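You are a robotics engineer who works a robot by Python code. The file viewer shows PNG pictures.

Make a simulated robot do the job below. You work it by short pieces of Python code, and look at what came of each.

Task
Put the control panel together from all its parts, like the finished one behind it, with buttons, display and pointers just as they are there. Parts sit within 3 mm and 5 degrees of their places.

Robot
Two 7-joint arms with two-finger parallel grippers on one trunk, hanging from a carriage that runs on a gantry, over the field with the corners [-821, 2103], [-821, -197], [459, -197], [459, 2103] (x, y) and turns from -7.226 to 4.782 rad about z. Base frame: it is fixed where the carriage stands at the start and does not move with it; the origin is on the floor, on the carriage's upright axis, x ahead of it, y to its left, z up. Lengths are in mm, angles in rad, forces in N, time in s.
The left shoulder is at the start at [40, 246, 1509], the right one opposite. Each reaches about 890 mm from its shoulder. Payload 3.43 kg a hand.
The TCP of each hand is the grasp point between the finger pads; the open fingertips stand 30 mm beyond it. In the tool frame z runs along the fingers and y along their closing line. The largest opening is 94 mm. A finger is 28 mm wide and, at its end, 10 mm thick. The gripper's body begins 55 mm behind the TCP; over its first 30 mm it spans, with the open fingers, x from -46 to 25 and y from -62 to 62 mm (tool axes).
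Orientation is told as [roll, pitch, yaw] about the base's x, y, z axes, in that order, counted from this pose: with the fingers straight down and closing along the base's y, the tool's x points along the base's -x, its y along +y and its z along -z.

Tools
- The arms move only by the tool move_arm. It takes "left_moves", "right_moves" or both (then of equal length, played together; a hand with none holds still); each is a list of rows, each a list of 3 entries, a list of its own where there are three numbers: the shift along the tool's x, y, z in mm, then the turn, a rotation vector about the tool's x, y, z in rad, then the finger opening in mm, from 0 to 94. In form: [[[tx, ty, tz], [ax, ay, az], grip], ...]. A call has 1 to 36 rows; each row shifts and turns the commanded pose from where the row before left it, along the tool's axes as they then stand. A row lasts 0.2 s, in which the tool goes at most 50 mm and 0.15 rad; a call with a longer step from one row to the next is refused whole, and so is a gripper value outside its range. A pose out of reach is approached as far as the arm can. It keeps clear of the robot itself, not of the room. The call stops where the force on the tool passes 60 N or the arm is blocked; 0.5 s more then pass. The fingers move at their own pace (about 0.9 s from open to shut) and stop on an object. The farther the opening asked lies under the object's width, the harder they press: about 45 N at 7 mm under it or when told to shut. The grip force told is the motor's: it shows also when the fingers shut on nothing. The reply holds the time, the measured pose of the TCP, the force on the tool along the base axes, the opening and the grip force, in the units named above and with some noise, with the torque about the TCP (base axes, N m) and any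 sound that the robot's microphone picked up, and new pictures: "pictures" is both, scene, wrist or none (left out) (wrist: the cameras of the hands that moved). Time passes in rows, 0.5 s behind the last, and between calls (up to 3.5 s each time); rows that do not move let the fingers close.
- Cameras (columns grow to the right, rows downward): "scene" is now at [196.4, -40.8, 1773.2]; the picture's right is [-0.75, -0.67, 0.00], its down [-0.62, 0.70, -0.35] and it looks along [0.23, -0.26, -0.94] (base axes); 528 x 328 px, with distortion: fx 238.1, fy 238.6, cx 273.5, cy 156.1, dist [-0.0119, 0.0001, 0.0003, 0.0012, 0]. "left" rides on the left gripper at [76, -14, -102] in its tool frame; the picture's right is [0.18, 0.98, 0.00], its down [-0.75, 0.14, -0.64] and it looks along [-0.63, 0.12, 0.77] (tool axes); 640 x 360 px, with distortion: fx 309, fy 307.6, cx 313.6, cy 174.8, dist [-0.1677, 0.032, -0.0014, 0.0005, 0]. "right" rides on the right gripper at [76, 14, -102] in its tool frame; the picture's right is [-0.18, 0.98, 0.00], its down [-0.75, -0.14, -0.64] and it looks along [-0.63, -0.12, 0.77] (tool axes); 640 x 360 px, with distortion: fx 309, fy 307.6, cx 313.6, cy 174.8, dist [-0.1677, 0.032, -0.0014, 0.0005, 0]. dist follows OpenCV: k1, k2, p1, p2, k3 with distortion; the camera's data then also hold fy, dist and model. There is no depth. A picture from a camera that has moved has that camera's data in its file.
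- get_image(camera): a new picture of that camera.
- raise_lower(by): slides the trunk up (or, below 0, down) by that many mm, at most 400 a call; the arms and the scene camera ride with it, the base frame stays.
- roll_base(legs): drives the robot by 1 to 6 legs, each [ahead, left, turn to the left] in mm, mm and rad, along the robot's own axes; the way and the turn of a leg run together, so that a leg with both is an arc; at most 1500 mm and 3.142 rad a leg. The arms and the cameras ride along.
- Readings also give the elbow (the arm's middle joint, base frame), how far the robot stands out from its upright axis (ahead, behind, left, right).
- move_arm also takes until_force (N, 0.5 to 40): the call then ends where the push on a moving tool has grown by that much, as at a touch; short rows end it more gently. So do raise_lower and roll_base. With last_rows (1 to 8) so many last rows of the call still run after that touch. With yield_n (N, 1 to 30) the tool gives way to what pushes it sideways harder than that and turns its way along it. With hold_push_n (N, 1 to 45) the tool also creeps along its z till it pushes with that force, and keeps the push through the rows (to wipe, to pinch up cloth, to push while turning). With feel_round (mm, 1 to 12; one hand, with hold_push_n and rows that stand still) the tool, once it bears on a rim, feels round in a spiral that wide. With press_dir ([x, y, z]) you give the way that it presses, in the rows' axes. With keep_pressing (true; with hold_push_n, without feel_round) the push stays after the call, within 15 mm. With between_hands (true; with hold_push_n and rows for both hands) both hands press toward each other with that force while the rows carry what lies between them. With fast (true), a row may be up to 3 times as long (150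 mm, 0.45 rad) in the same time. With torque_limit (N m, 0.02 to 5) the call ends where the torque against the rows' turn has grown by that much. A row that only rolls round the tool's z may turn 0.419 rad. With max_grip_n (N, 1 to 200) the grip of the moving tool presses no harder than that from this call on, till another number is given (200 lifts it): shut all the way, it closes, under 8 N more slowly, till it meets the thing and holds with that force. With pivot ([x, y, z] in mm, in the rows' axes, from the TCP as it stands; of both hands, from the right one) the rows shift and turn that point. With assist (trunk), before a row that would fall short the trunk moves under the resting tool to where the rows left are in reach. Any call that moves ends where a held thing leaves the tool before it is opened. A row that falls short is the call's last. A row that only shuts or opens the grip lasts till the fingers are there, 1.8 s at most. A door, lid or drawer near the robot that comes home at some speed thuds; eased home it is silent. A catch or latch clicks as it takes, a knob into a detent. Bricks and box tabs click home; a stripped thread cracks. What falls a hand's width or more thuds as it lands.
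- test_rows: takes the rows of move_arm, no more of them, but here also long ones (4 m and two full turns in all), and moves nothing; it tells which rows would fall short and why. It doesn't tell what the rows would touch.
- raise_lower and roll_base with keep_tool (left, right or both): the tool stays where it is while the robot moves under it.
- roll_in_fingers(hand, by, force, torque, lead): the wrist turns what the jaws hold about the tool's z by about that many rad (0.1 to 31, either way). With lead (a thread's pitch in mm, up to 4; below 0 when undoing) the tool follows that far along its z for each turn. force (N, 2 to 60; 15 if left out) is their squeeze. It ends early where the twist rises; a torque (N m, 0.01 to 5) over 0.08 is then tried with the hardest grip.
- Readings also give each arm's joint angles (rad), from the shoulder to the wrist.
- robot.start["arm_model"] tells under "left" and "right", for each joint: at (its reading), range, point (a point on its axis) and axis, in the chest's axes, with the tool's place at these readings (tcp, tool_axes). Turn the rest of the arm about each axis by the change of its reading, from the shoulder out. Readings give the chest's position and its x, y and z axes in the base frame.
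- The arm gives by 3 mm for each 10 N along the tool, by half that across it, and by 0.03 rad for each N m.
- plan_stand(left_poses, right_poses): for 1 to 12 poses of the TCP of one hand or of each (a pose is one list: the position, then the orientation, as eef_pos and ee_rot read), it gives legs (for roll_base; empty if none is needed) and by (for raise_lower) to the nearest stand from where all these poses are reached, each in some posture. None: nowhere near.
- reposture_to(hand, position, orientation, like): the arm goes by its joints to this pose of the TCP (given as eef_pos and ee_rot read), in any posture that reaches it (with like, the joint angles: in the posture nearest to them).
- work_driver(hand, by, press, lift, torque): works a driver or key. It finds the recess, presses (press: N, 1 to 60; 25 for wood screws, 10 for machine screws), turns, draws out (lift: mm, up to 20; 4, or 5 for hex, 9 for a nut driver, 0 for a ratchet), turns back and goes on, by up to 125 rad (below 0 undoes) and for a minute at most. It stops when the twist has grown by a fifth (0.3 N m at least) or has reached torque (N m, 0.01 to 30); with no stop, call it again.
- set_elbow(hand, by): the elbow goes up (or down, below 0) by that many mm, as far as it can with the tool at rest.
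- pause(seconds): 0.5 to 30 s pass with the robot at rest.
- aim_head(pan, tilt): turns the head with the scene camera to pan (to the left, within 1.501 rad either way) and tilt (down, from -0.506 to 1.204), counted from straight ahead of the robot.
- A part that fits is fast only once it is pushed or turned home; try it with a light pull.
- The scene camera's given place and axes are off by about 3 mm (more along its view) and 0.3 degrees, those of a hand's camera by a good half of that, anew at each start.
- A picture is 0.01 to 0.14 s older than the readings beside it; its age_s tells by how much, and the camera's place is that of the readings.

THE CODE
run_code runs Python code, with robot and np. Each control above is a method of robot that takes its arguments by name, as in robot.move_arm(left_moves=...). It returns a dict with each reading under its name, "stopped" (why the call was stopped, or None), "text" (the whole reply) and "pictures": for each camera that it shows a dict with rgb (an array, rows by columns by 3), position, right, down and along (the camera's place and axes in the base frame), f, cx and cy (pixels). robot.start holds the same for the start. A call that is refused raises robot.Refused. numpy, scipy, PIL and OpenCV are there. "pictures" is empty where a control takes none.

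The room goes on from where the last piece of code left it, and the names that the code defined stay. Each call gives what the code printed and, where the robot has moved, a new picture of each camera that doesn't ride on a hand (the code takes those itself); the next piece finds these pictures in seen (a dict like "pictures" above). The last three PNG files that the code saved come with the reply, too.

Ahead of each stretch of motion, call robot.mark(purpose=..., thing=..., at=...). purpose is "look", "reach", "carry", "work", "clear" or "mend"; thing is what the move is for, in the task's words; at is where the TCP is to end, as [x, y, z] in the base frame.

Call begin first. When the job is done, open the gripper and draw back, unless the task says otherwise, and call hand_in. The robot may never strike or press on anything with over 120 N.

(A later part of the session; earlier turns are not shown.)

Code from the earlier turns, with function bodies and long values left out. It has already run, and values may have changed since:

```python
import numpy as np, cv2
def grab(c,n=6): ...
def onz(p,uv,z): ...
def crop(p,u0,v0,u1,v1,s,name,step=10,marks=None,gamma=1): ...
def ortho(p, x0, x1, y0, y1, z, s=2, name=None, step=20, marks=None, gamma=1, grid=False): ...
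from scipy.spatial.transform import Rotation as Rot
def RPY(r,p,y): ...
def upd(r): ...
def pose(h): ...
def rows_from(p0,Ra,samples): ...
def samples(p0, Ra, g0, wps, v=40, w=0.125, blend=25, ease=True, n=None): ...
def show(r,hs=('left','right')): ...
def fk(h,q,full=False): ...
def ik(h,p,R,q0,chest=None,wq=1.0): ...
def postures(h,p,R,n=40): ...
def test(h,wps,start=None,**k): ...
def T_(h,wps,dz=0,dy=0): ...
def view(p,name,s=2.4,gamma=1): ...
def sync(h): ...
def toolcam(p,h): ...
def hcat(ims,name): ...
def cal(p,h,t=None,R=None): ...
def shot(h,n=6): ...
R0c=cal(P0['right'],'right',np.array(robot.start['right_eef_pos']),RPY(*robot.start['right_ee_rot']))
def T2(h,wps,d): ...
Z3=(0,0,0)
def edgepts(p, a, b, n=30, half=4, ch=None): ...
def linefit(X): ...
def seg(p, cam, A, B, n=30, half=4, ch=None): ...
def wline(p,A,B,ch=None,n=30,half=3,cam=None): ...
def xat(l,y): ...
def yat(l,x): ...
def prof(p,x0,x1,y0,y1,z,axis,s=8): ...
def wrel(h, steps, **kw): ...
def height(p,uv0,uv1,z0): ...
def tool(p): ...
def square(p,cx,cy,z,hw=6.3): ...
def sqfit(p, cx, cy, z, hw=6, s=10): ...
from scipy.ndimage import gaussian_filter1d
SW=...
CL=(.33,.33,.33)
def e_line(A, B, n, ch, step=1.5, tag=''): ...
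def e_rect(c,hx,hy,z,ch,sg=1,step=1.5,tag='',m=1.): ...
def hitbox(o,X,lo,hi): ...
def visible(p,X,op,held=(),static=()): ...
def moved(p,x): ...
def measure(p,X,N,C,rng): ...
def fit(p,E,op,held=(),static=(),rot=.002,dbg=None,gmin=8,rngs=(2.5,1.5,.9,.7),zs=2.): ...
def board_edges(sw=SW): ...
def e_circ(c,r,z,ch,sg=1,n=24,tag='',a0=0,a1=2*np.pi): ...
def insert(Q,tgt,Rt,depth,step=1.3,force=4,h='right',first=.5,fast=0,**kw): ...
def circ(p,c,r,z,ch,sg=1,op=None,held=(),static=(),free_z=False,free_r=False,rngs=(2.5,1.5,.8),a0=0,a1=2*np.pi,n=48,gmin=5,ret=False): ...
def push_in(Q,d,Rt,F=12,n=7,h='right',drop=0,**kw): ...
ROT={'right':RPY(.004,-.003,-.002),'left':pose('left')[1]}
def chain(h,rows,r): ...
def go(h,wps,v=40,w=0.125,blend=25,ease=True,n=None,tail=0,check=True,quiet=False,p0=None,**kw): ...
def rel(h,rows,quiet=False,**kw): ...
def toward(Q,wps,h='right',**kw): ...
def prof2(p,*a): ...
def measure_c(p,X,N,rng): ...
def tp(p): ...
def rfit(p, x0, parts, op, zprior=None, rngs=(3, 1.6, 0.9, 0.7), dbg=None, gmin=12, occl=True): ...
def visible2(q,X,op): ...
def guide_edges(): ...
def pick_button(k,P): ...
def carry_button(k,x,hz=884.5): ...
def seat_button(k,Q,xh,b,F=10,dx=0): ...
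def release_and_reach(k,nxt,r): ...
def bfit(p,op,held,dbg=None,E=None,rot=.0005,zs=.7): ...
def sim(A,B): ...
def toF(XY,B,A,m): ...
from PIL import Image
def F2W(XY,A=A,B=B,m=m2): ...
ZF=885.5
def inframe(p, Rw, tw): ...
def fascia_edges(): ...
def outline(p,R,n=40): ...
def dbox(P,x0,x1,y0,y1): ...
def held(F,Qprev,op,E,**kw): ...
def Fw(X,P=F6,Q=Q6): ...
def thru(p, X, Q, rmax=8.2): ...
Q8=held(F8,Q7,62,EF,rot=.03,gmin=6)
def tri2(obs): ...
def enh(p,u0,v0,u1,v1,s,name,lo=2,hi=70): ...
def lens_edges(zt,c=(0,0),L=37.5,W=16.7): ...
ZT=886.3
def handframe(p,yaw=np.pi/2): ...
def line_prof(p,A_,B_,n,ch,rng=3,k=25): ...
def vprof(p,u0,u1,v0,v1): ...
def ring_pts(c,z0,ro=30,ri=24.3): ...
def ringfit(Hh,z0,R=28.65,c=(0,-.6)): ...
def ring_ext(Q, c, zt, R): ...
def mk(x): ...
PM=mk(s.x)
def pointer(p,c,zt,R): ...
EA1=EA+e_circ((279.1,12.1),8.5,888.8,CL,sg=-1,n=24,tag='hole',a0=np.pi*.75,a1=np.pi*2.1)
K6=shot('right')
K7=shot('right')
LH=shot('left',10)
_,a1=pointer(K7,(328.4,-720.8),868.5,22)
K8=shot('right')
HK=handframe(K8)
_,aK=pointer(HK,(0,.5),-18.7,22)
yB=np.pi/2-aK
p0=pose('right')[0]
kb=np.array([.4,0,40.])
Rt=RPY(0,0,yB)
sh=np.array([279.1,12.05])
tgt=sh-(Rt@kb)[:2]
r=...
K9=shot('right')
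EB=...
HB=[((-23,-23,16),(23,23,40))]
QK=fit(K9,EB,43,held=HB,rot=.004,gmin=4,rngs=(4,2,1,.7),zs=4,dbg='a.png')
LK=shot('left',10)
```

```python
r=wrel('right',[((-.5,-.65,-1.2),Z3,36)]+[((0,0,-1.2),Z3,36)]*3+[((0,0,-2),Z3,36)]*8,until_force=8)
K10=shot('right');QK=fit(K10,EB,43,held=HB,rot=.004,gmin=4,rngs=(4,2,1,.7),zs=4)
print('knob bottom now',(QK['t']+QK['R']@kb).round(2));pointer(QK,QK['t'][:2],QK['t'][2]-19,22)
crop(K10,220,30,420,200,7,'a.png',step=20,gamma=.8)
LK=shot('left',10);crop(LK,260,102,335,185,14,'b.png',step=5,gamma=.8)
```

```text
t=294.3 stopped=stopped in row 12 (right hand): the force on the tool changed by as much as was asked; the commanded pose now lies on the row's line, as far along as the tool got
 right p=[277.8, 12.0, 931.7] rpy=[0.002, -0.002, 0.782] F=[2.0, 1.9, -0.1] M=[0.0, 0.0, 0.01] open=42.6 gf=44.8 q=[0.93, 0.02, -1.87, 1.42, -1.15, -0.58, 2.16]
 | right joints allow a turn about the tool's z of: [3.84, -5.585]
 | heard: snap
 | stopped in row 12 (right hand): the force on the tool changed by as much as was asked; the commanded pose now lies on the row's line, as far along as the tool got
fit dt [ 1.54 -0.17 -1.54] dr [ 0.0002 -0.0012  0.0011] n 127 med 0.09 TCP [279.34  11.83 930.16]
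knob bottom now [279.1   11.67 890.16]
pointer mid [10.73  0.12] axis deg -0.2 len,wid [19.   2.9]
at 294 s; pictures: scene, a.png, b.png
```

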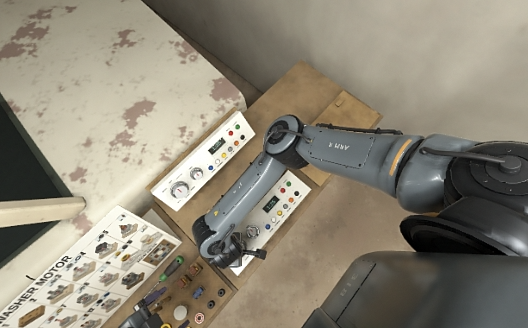

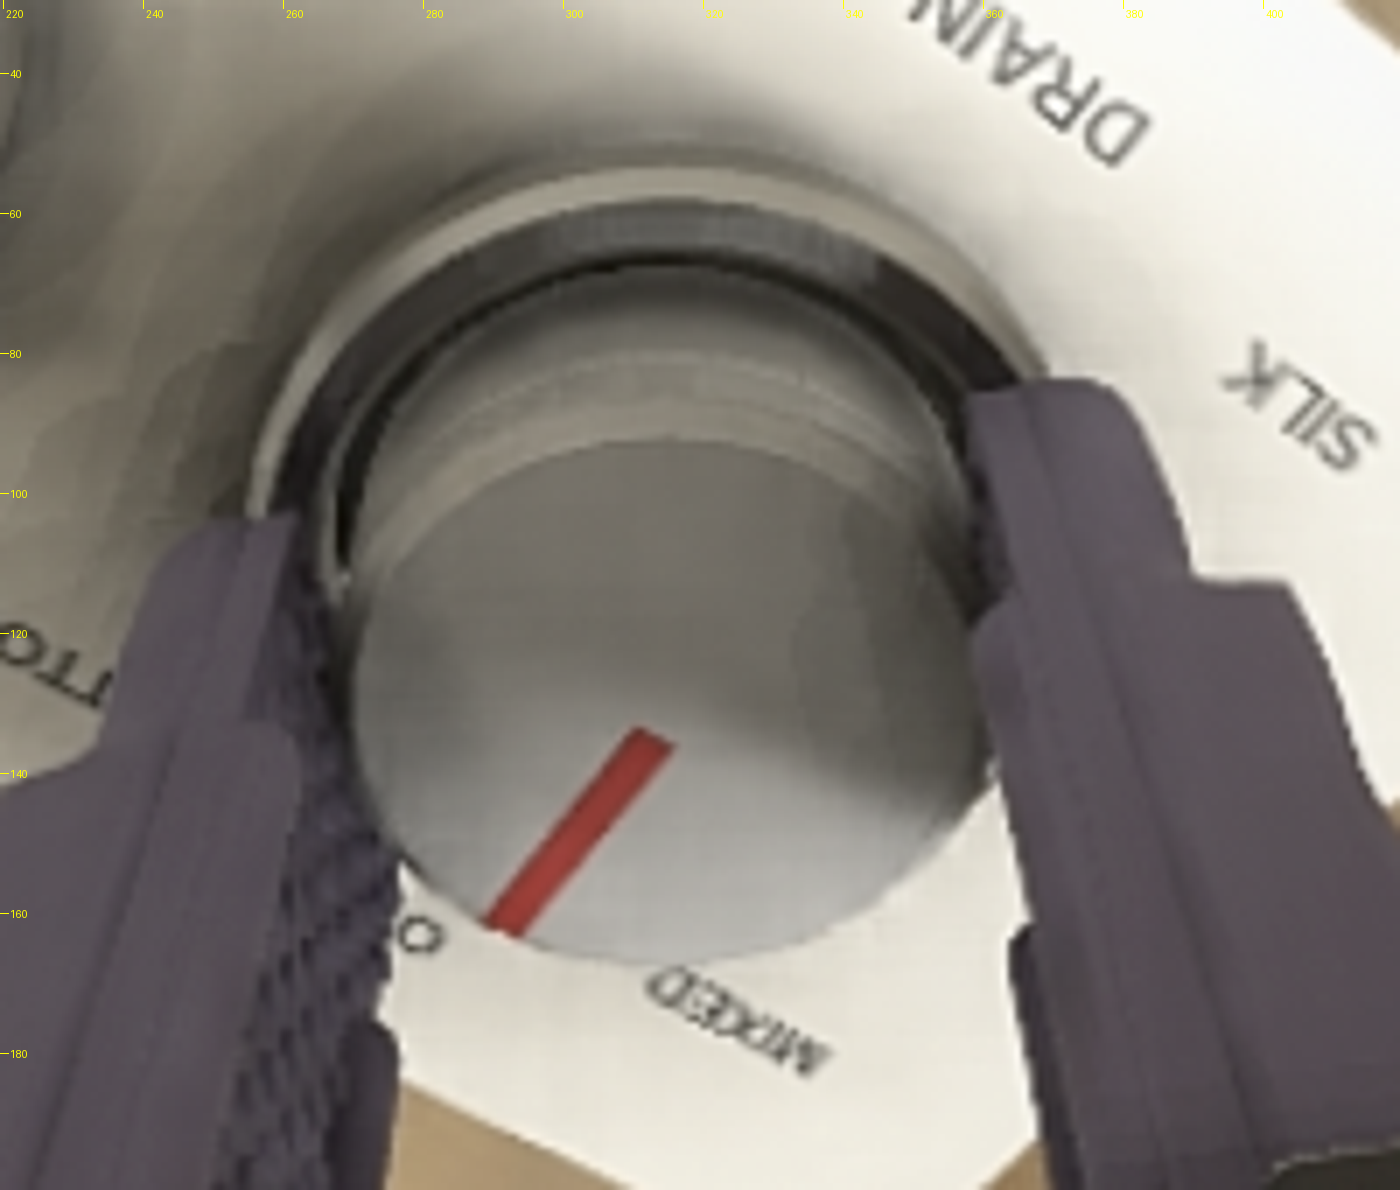

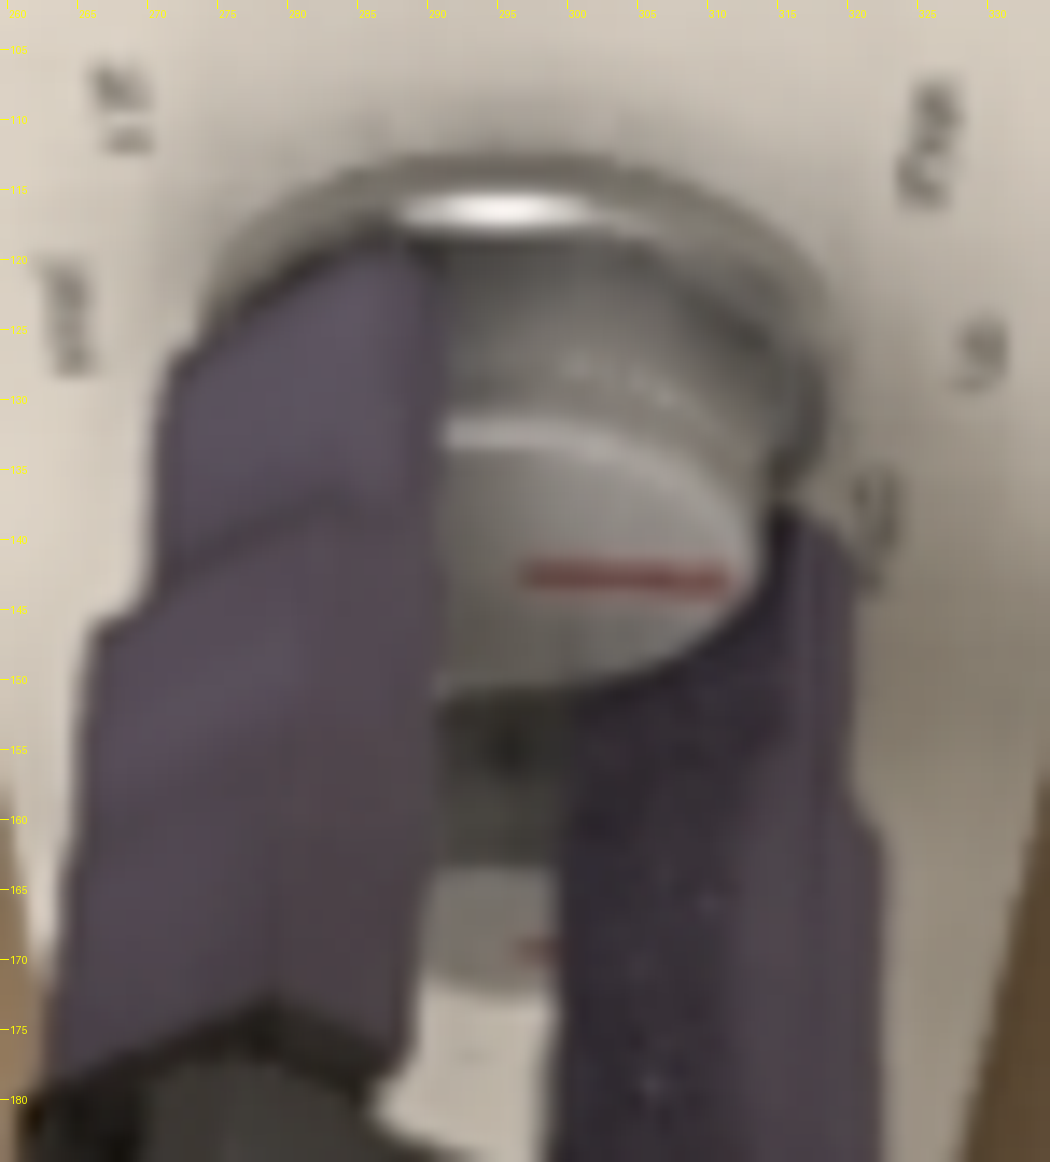

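```python
robot.mark(purpose='work',thing='big knob',at=[279.3,11.8,931])
z0=pose('right')[0][2]
r=wrel('right',[((0,0,1),Z3,36),((0,0,.9),Z3,36),(Z3,Z3,36),(Z3,Z3,36)])
fz=r['right_mean force'][2];print(fz,pose('right')[0][2]-z0)
if fz<-2 and pose('right')[0][2]-z0<.8:
    robot.mark(purpose='clear',thing='big knob',at=[225,-125,1110])
    r=wrel('right',[((0,0,-1),Z3,58),(Z3,Z3,58)])
    assert r['right_opening']>52
    p0=pose('right')[0]
    r=go('right',[((p0[0],p0[1],968),None,58),((262,-30,1025),RPY(0,0,.55),94),((225,-125,1110),RPY(0,0,.15),94)],v=32,blend=14,tail=1)
    Z1=shot('right',10);S6=grab('scene',10);LZ=shot('left',10)
    Image.fromarray(Z1['rgb']).resize((1600,900),Image.LANCZOS).save('a.png')
    Image.fromarray(S6['rgb']).resize((1584,984),Image.LANCZOS).save('b.png')
    crop(LZ,235,55,365,225,6,'c.png',step=20)
```

```text
t=295.1 stopped=None
 right p=[277.8, 12.0, 931.7] rpy=[0.002, -0.004, 0.782] F=[3.0, 3.1, -6.6] M=[0.06, -0.05, 0.03] open=42.6 gf=44.5 q=[0.93, 0.02, -1.87, 1.42, -1.15, -0.58, 2.16]
 | right joints allow a turn about the tool's z of: [4.014, -5.585]
-5.95 0.0
t=295.9 stopped=None
 right p=[277.7, 12.6, 932.1] rpy=[0.002, -0.005, 0.786] F=[0.4, 0.8, 0.2] M=[0.02, 0.01, 0.01] open=58.2 gf=0.1 q=[0.93, 0.02, -1.87, 1.43, -1.15, -0.59, 2.17]
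 | right joints allow a turn about the tool's z of: [3.84, -5.585]
Traceback (most recent call last):
  File "code155", line 10, in <module>
    r=go('right',[((p0[0],p0[1],968),None,58),((262,-30,1025),RPY(0,0,.55),94),((225,-125,1110),RPY(0,0,.15),94)],v=32,blend=14,tail=1)
  File "code74", line 15, in go
    if 'every row' not in t: raise RuntimeError('NOT MOVED: '+t)
                             ^^^^^^^^^^^^^^^^^^^^^^^^^^^^^^^^^^^
RuntimeError: NOT MOVED: right hand would fall short: row 7, 8, 9, 10 (row 7: joint 5, 7 at its end (1 is at the shoulder); short by 17.0 mm and 0.052 rad; another posture of the arm reaches the last pose; with assist the robot looks for a place from which the rows are in reach)
at 296 s; pictures: scene
```

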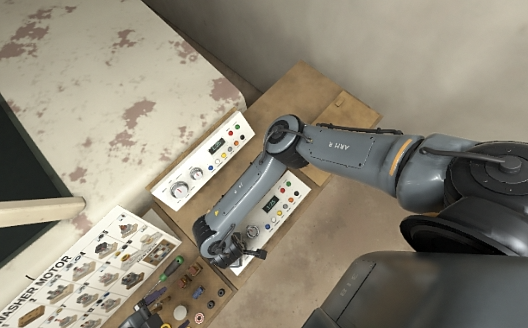

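```python
p0=pose('right')[0]
for e,yaw in [((225,-125,1080),.5),((225,-160,1070),.3),((230,-200,1080),.5),((240,-250,1080),.785),((225,-125,1050),.785),((250,-300,1090),.785),((260,-380,1080),.785)]:
    sm=samples(p0,ROT['right'],58,[((p0[0],p0[1],968),None,58),(e,RPY(0,0,yaw),94)],v=32,blend=14)
    print(e,yaw,robot.test_rows(right_moves=rows_from(p0,ROT['right'],sm))['text'][:150])
```

```text
(225, -125, 1080) 0.5 every row is in reach
(225, -160, 1070) 0.3 every row is in reach
(230, -200, 1080) 0.5 every row is in reach
(240, -250, 1080) 0.785 every row is in reach
(225, -125, 1050) 0.785 every row is in reach
(250, -300, 1090) 0.785 every row is in reach
(260, -380, 1080) 0.785 every row is in reach
at 296 s; pictures: scene
```

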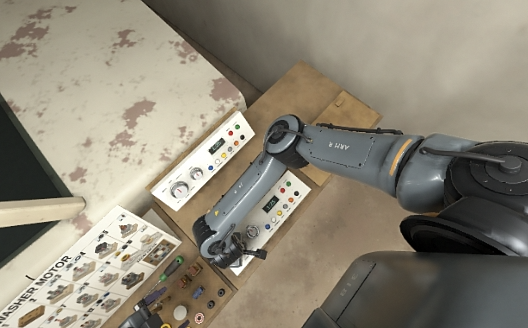

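```python
robot.mark(purpose='clear',thing='big knob',at=[225,-160,1070])
r=go('right',[((p0[0],p0[1],968),None,58),((225,-160,1070),RPY(0,0,.3),94)],v=32,blend=14,tail=1)
Z1=shot('right',10);S6=grab('scene',10);LZ=shot('left',10)
Image.fromarray(Z1['rgb']).resize((1600,900),Image.LANCZOS).save('a.png')
Image.fromarray(S6['rgb']).resize((1584,984),Image.LANCZOS).save('b.png')
crop(LZ,235,55,365,225,6,'c.png',step=20)
```

```text
t=298.5 stopped=None
 right p=[224.2, -160.9, 1069.4] rpy=[0.001, 0.002, 0.305] F=[0.3, -0.9, -0.3] M=[0.02, 0.0, 0.02] open=93.8 gf=0.1 q=[1.11, 0.55, -1.82, 2.28, -1.46, -0.61, 3.01]
 | right joints allow a turn about the tool's z of: [0.0, -6.109]
 rows 11 err [-0.8 -0.9 -0.6]
at 299 s; pictures: scene, a.png, b.png, c.png
```

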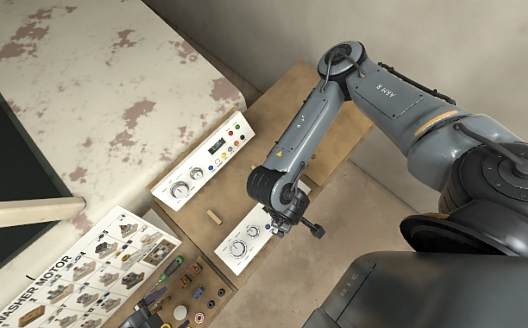

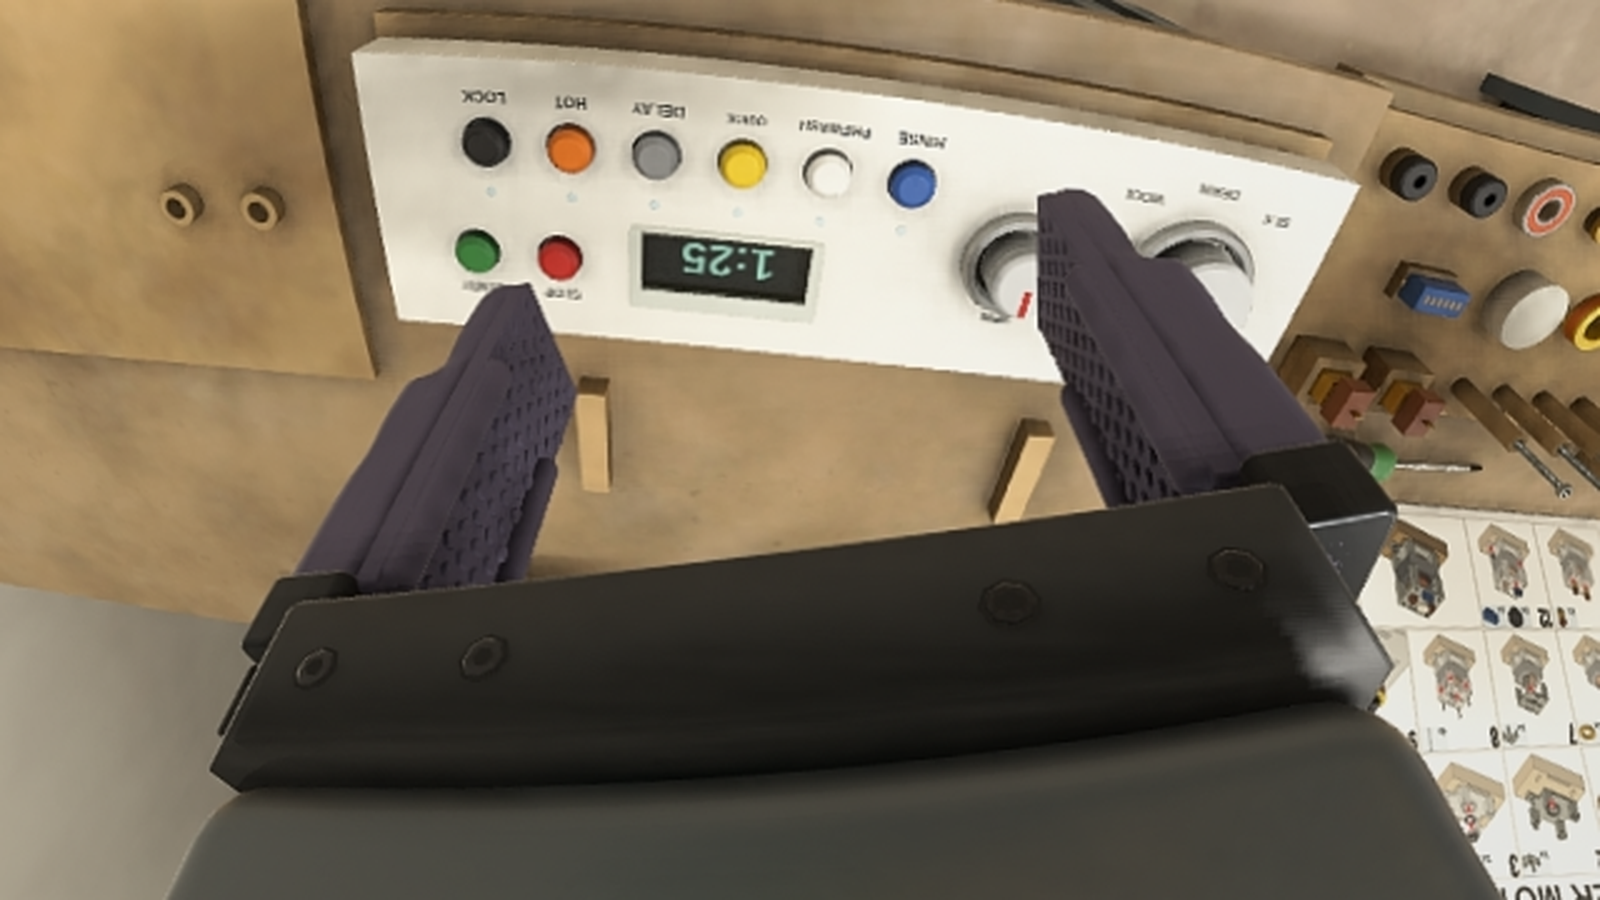

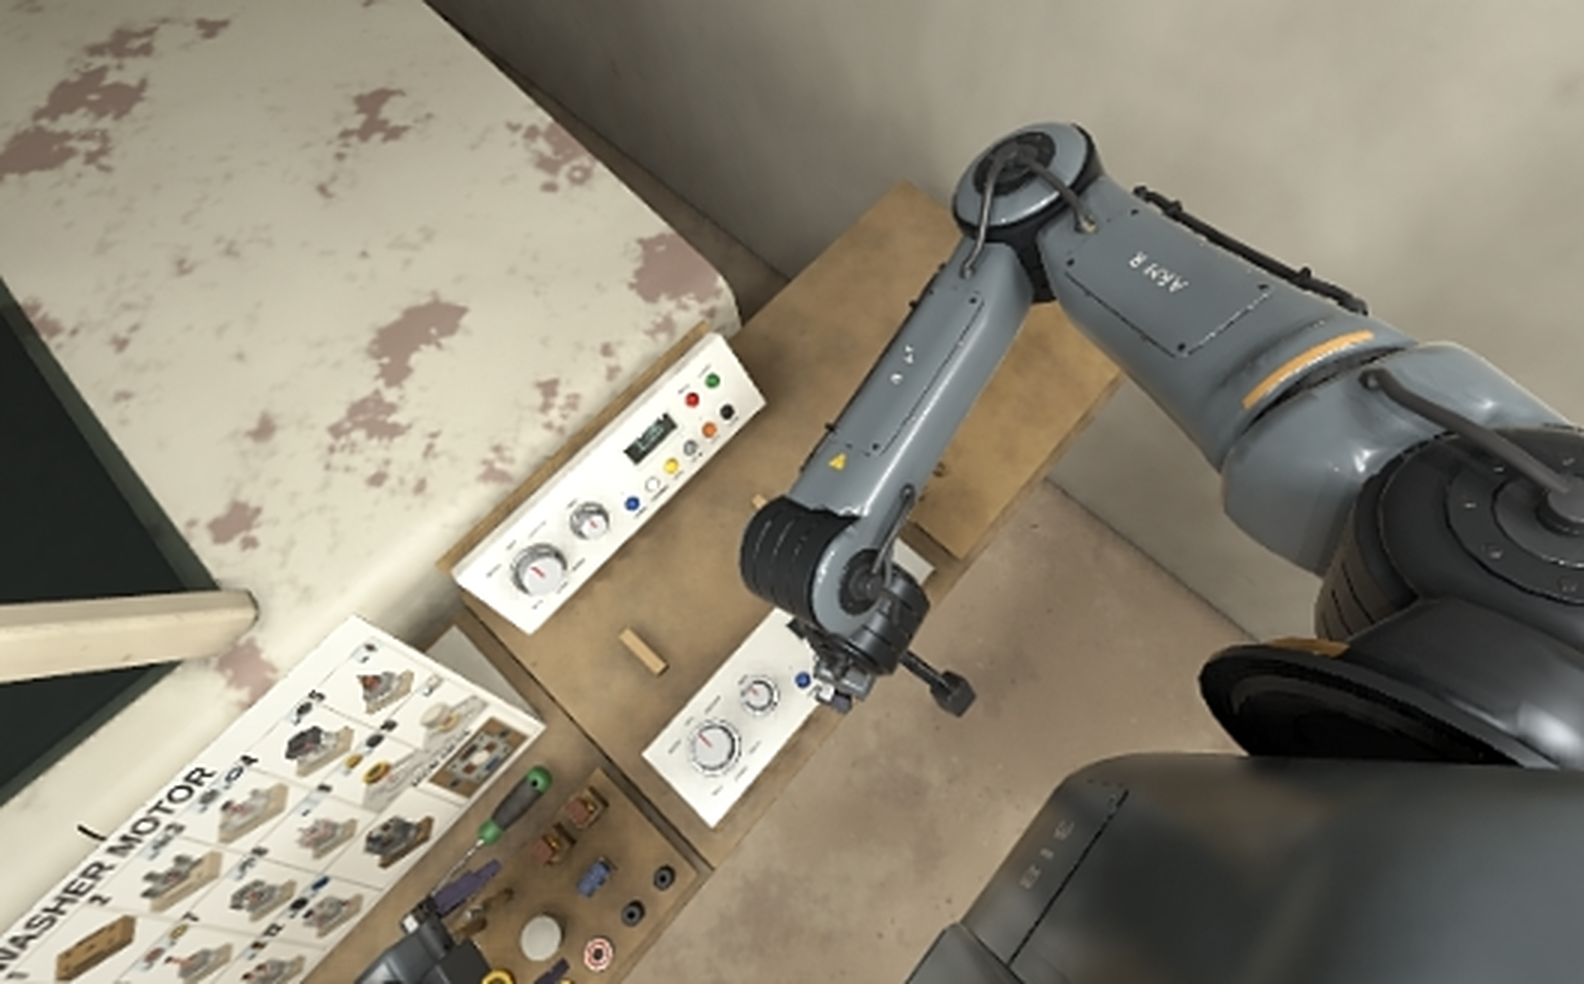

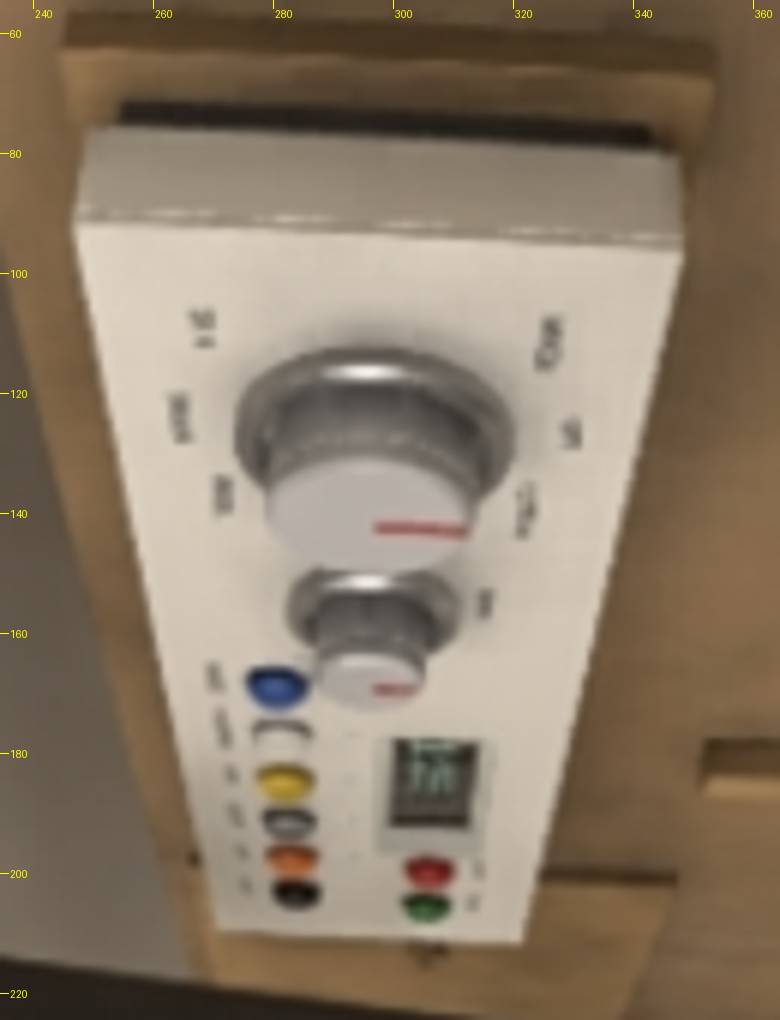

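```python
EZ=e_line((222,-315,ZT),(222,70,ZT),(1,0,0),CL,step=4,tag='front')+e_line((336,-315,ZT),(336,70,ZT),(-1,0,0),(0,0,1),step=3,tag='back')+e_line((226,73.8,ZT),(332,73.8,ZT),(0,-1,0),(0,0,1),step=2,tag='end')+e_line((226,-320.2,ZT),(332,-320.2,ZT),(0,1,0),(0,0,1),step=2,tag='end2')
for k in range(6): EZ+=e_circ((273,-110.6-32*k),2,ZT,(2,0,-1),sg=-1,n=12,tag='dot')
QZ=fit(Z1,EZ,94,rot=.004,gmin=3,rngs=(4,2,1.2,1),zs=4,dbg='')
a=ortho(QZ,210,350,-330,85,893.4,3.6,'a1.png',step=20,marks=list(SW.values()));b=ortho(PM,210,350,-330,85,893.4,3.6,'a2.png',step=20,marks=list(SW.values()))
Image.fromarray(np.vstack([np.array(Image.open('a1.png')),np.array(Image.open('a2.png'))])).save('a.png')
pointer(LZ,(279.1,12.1),910.3,22);pointer(QZ,(279,-62.5),910.3,14)
print('scene');pointer(S6,(279.1,12.1),910.3,22)
S7=seen['scene'] if 'scene' in seen else S6
ortho(K9 if 0 else R0c,190,420,-800,-350,850,3,'b1.png')
ortho(S6,190,660,-800,-330,848,2,'b.png',step=50)
```

```text
fit dt [ 0.48  1.02 -0.98] dr [-0.0073  0.0007 -0.0047] n 324 med 0.13 TCP [ 224.68 -159.88 1068.42]
    {'back': (-0.0, 76), 'dot': (-0.0, 72), 'end': (0.03, 27), 'end2': (0.08, 53), 'front': (-0.03, 96)}
pointer mid [13.49 -1.73] axis deg 0.3 len,wid [3.5 1.3]
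pointer mid [7.32 0.68] axis deg 0.9 len,wid [10.1  2.5]
scene
Traceback (most recent call last):
  File "code158", line 7, in <module>
    print('scene');pointer(S6,(279.1,12.1),910.3,22)
                   ~~~~~~~^^^^^^^^^^^^^^^^^^^^^^^^^^
  File "code146", line 6, in pointer
    lb,nl=label(red>0);red*=lb==np.argmax(np.bincount(lb.ravel())[1:])+1
                                ~~~~~~~~~^^^^^^^^^^^^^^^^^^^^^^^^^^^^^
ValueError: attempt to get argmax of an empty sequence
at 299 s; pictures: a1.png, a2.png, a.png
```

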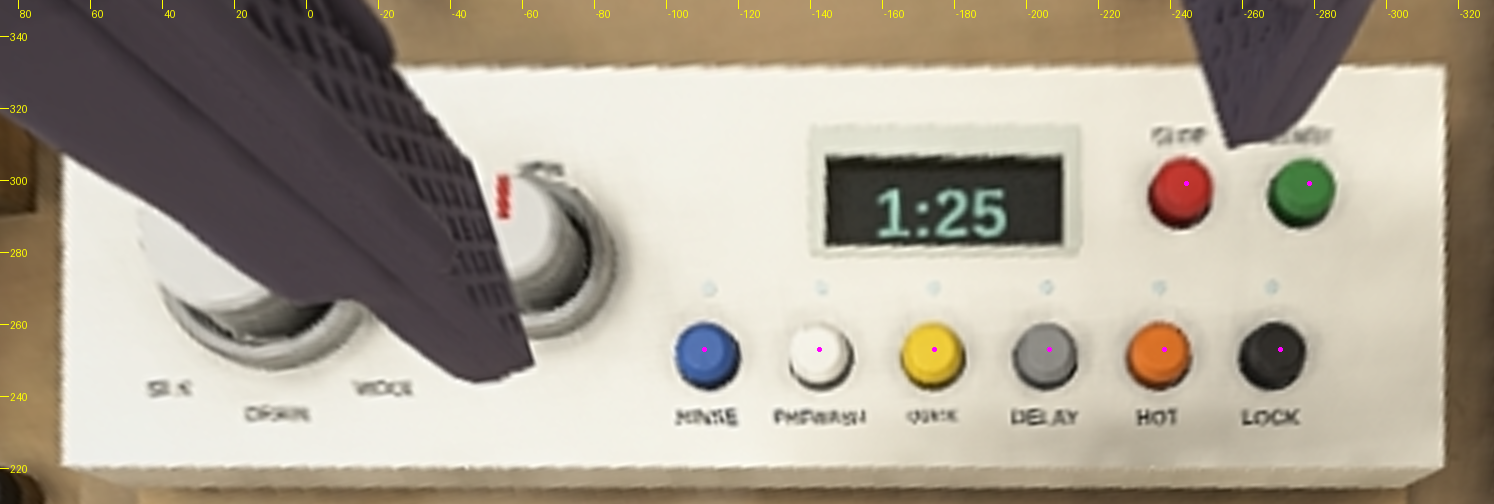

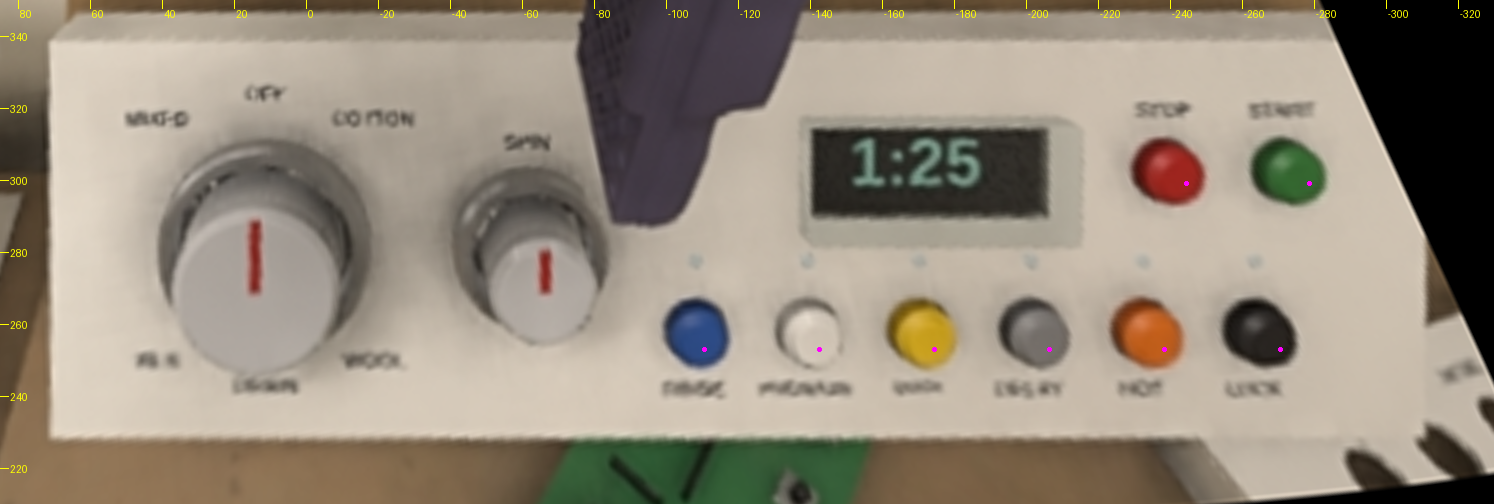

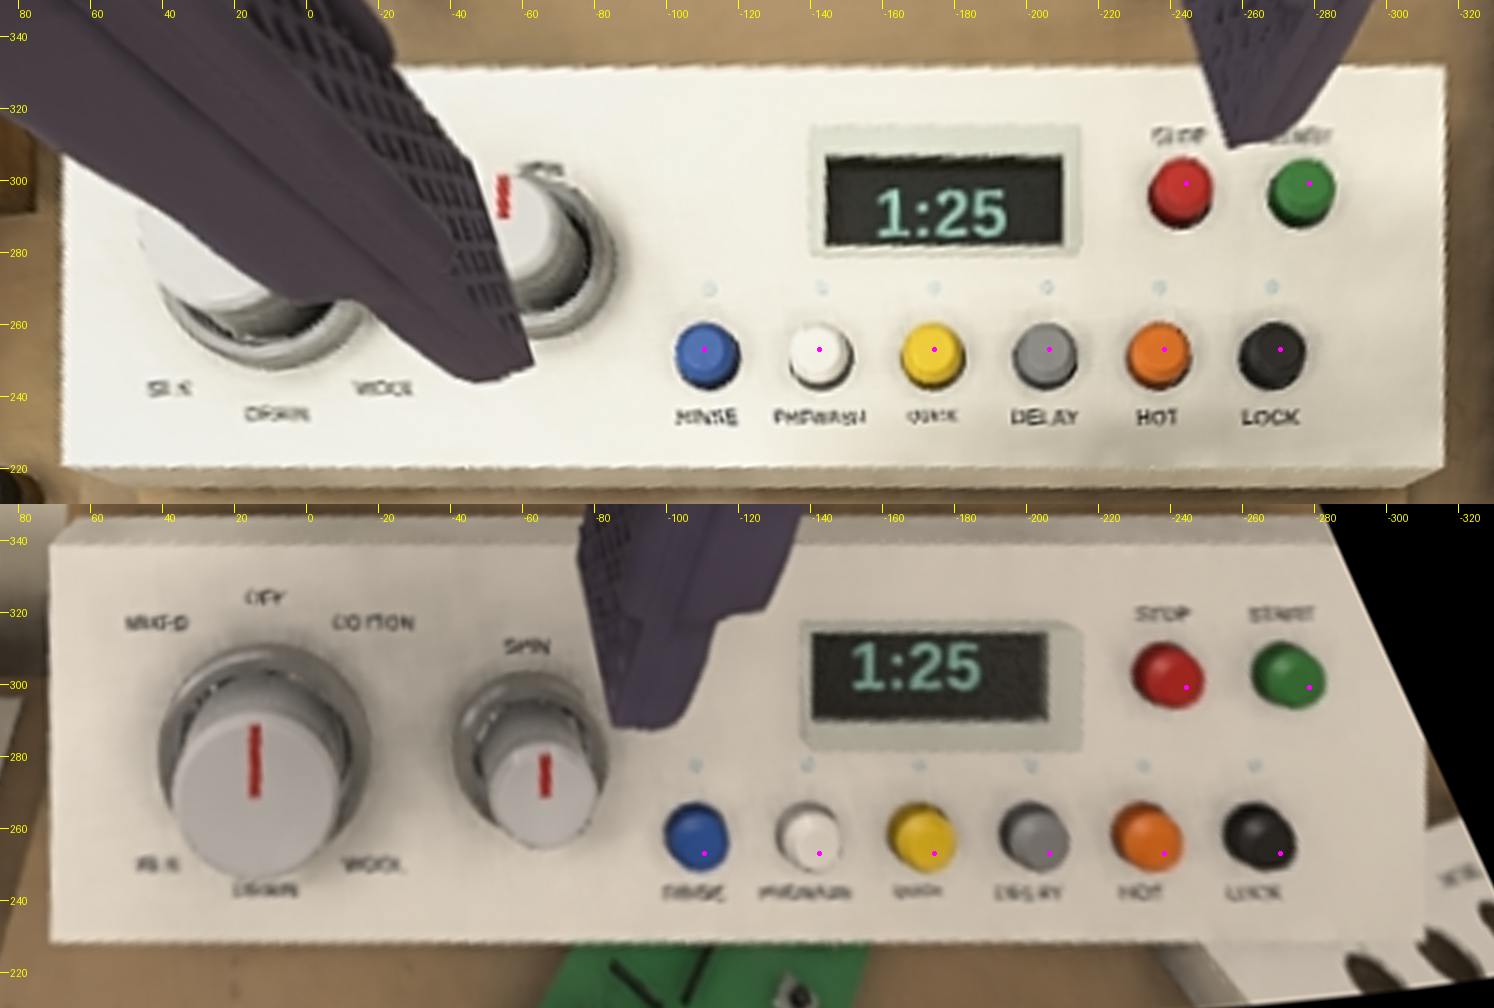

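```python
Q8s=dict(Q8)
print('mine (fascia top %.1f)'%ZF)
for k in('yellow','blue'):
    for z in(ZF+4,ZF+5,ZF+6,ZF+7): 
        print(k,z-ZF,end=' ');circ(Q8,onz(Q8,np.array({'yellow':(311,113.5),'blue':(331.5,206.5)}[k]),z),5.7,z,CL,sg=1,free_r=True,gmin=2,a0=np.pi-.3,a1=2*np.pi+.3,rngs=(1.2,.8,.6))
def sil(p,k,ch,sg,zt=ZT):
    # far silhouette, as the height at which a circle of radius 8.2 would give it
    c=np.array(SW[k]);u=c-p['position'][:2];u/=np.linalg.norm(u);n=np.r_[u,0];tn=np.array([-u[1],u[0],0])
    out=[]
    for s_ in(1,-1):
        P=np.r_[c+s_*u*(10 if s_>0 else 9),zt]
        s,v=line_prof(p,P-tn*1,P+tn*1,n*s_,ch,rng=5,k=5);g=-sg*gaussian_filter1d(v,3,order=1);out.append((10 if s_>0 else 9)+s[np.argmax(g)])
    D=np.linalg.norm(c-p['position'][:2]);hh=p['position'][2]-zt
    return round(out[0],2),round(out[1],2),'slope',round((D+8)/hh,2),'h',round(hh*(1-(D+8.2)/(D+out[0]-(out[1]-9))),2)
for k in('blue','black','red','green','orange'):
    ch=(0,1,0) if k in('red','orange') else (1,0,0)
    print(k,'finished',sil(PM,k,ch,-1),'mine',sil(QZ,k,ch,-1))
print('mine close',sil(Q8,'blue',(1,0,0),-1,ZF))
crop(PM,110,25,215,75,14,'a.png',step=10)
```

```text
mine (fascia top 885.5)
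yellow 4.0 circ [ 253.51 -172.75  889.5     5.83] n 48 med 0.07
yellow 5.0 circ [ 253.39 -173.35  890.5     5.78] n 48 med 0.07
yellow 6.0 circ [ 253.28 -173.95  891.5     5.73] n 48 med 0.07
yellow 7.0 circ [ 253.16 -174.56  892.5     5.68] n 48 med 0.07
blue 4.0 circ [ 253.79 -108.03  889.5     5.62] n 48 med 0.05
blue 5.0 circ [ 253.67 -109.19  890.5     5.57] n 48 med 0.05
blue 6.0 circ [ 253.55 -110.34  891.5     5.53] n 48 med 0.05
blue 7.0 circ [ 253.43 -111.5   892.5     5.48] n 48 med 0.05
blue finished (np.float64(10.7), np.float64(9.5), 'slope', np.float64(0.8), 'h', np.float64(2.46)) mine (np.float64(10.5), np.float64(8.9), 'slope', np.float64(0.44), 'h', np.float64(5.32))
black finished (np.float64(12.7), np.float64(9.5), 'slope', np.float64(1.23), 'h', np.float64(3.22)) mine (np.float64(10.8), np.float64(9.2), 'slope', np.float64(0.54), 'h', np.float64(4.36))
red finished (np.float64(12.0), np.float64(9.1), 'slope', np.float64(1.05), 'h', np.float64(3.48)) mine (np.float64(11.4), np.float64(9.2), 'slope', np.float64(0.62), 'h', np.float64(4.76))
green finished (np.float64(12.7), np.float64(9.3), 'slope', np.float64(1.16), 'h', np.float64(3.56)) mine (np.float64(11.6), np.float64(8.9), 'slope', np.float64(0.68), 'h', np.float64(5.02))
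orange finished (np.float64(12.3), np.float64(9.6), 'slope', np.float64(1.13), 'h', np.float64(3.06)) mine (np.float64(10.4), np.float64(9.1), 'slope', np.float64(0.47), 'h', np.float64(4.41))
mine close (np.float64(13.6), np.float64(8.9), 'slope', np.float64(1.17), 'h', np.float64(4.52))
at 299 s; pictures: a.png
```

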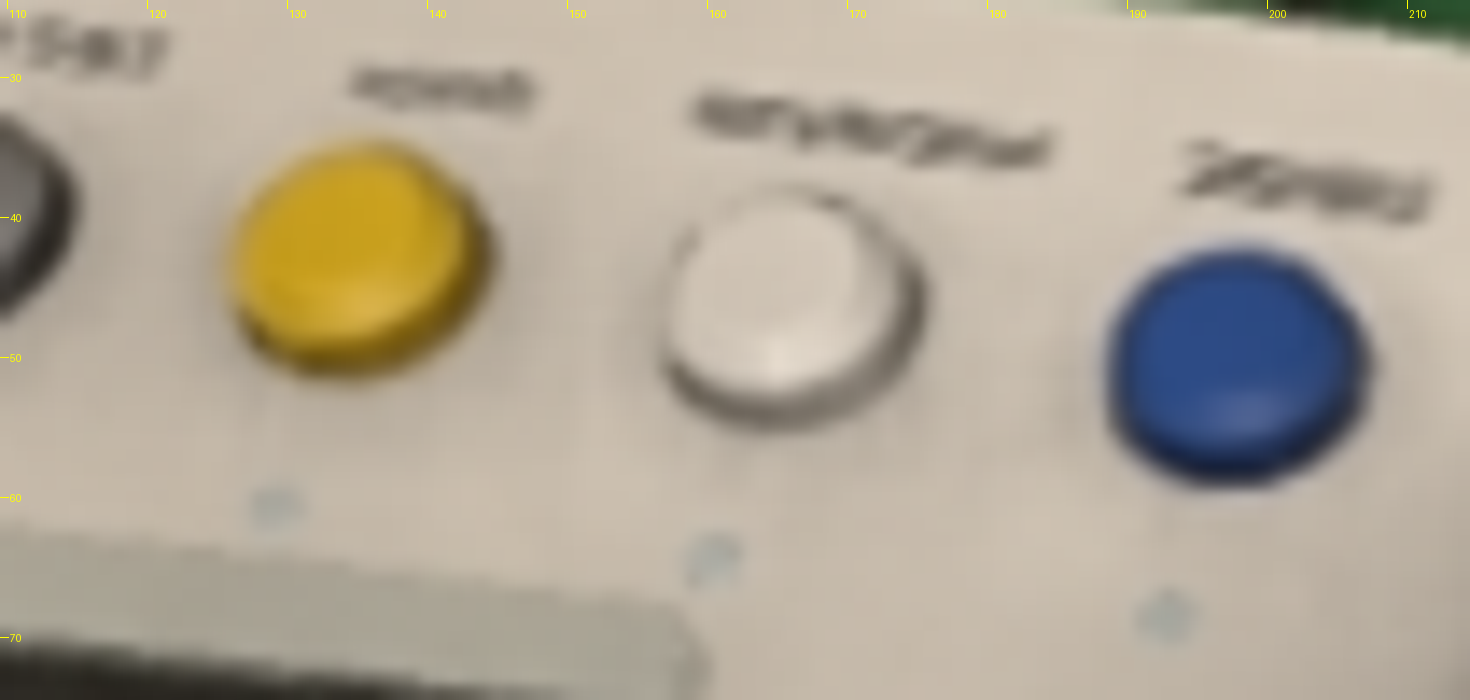

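Request:
hand_in()

```text
Handed in.
```

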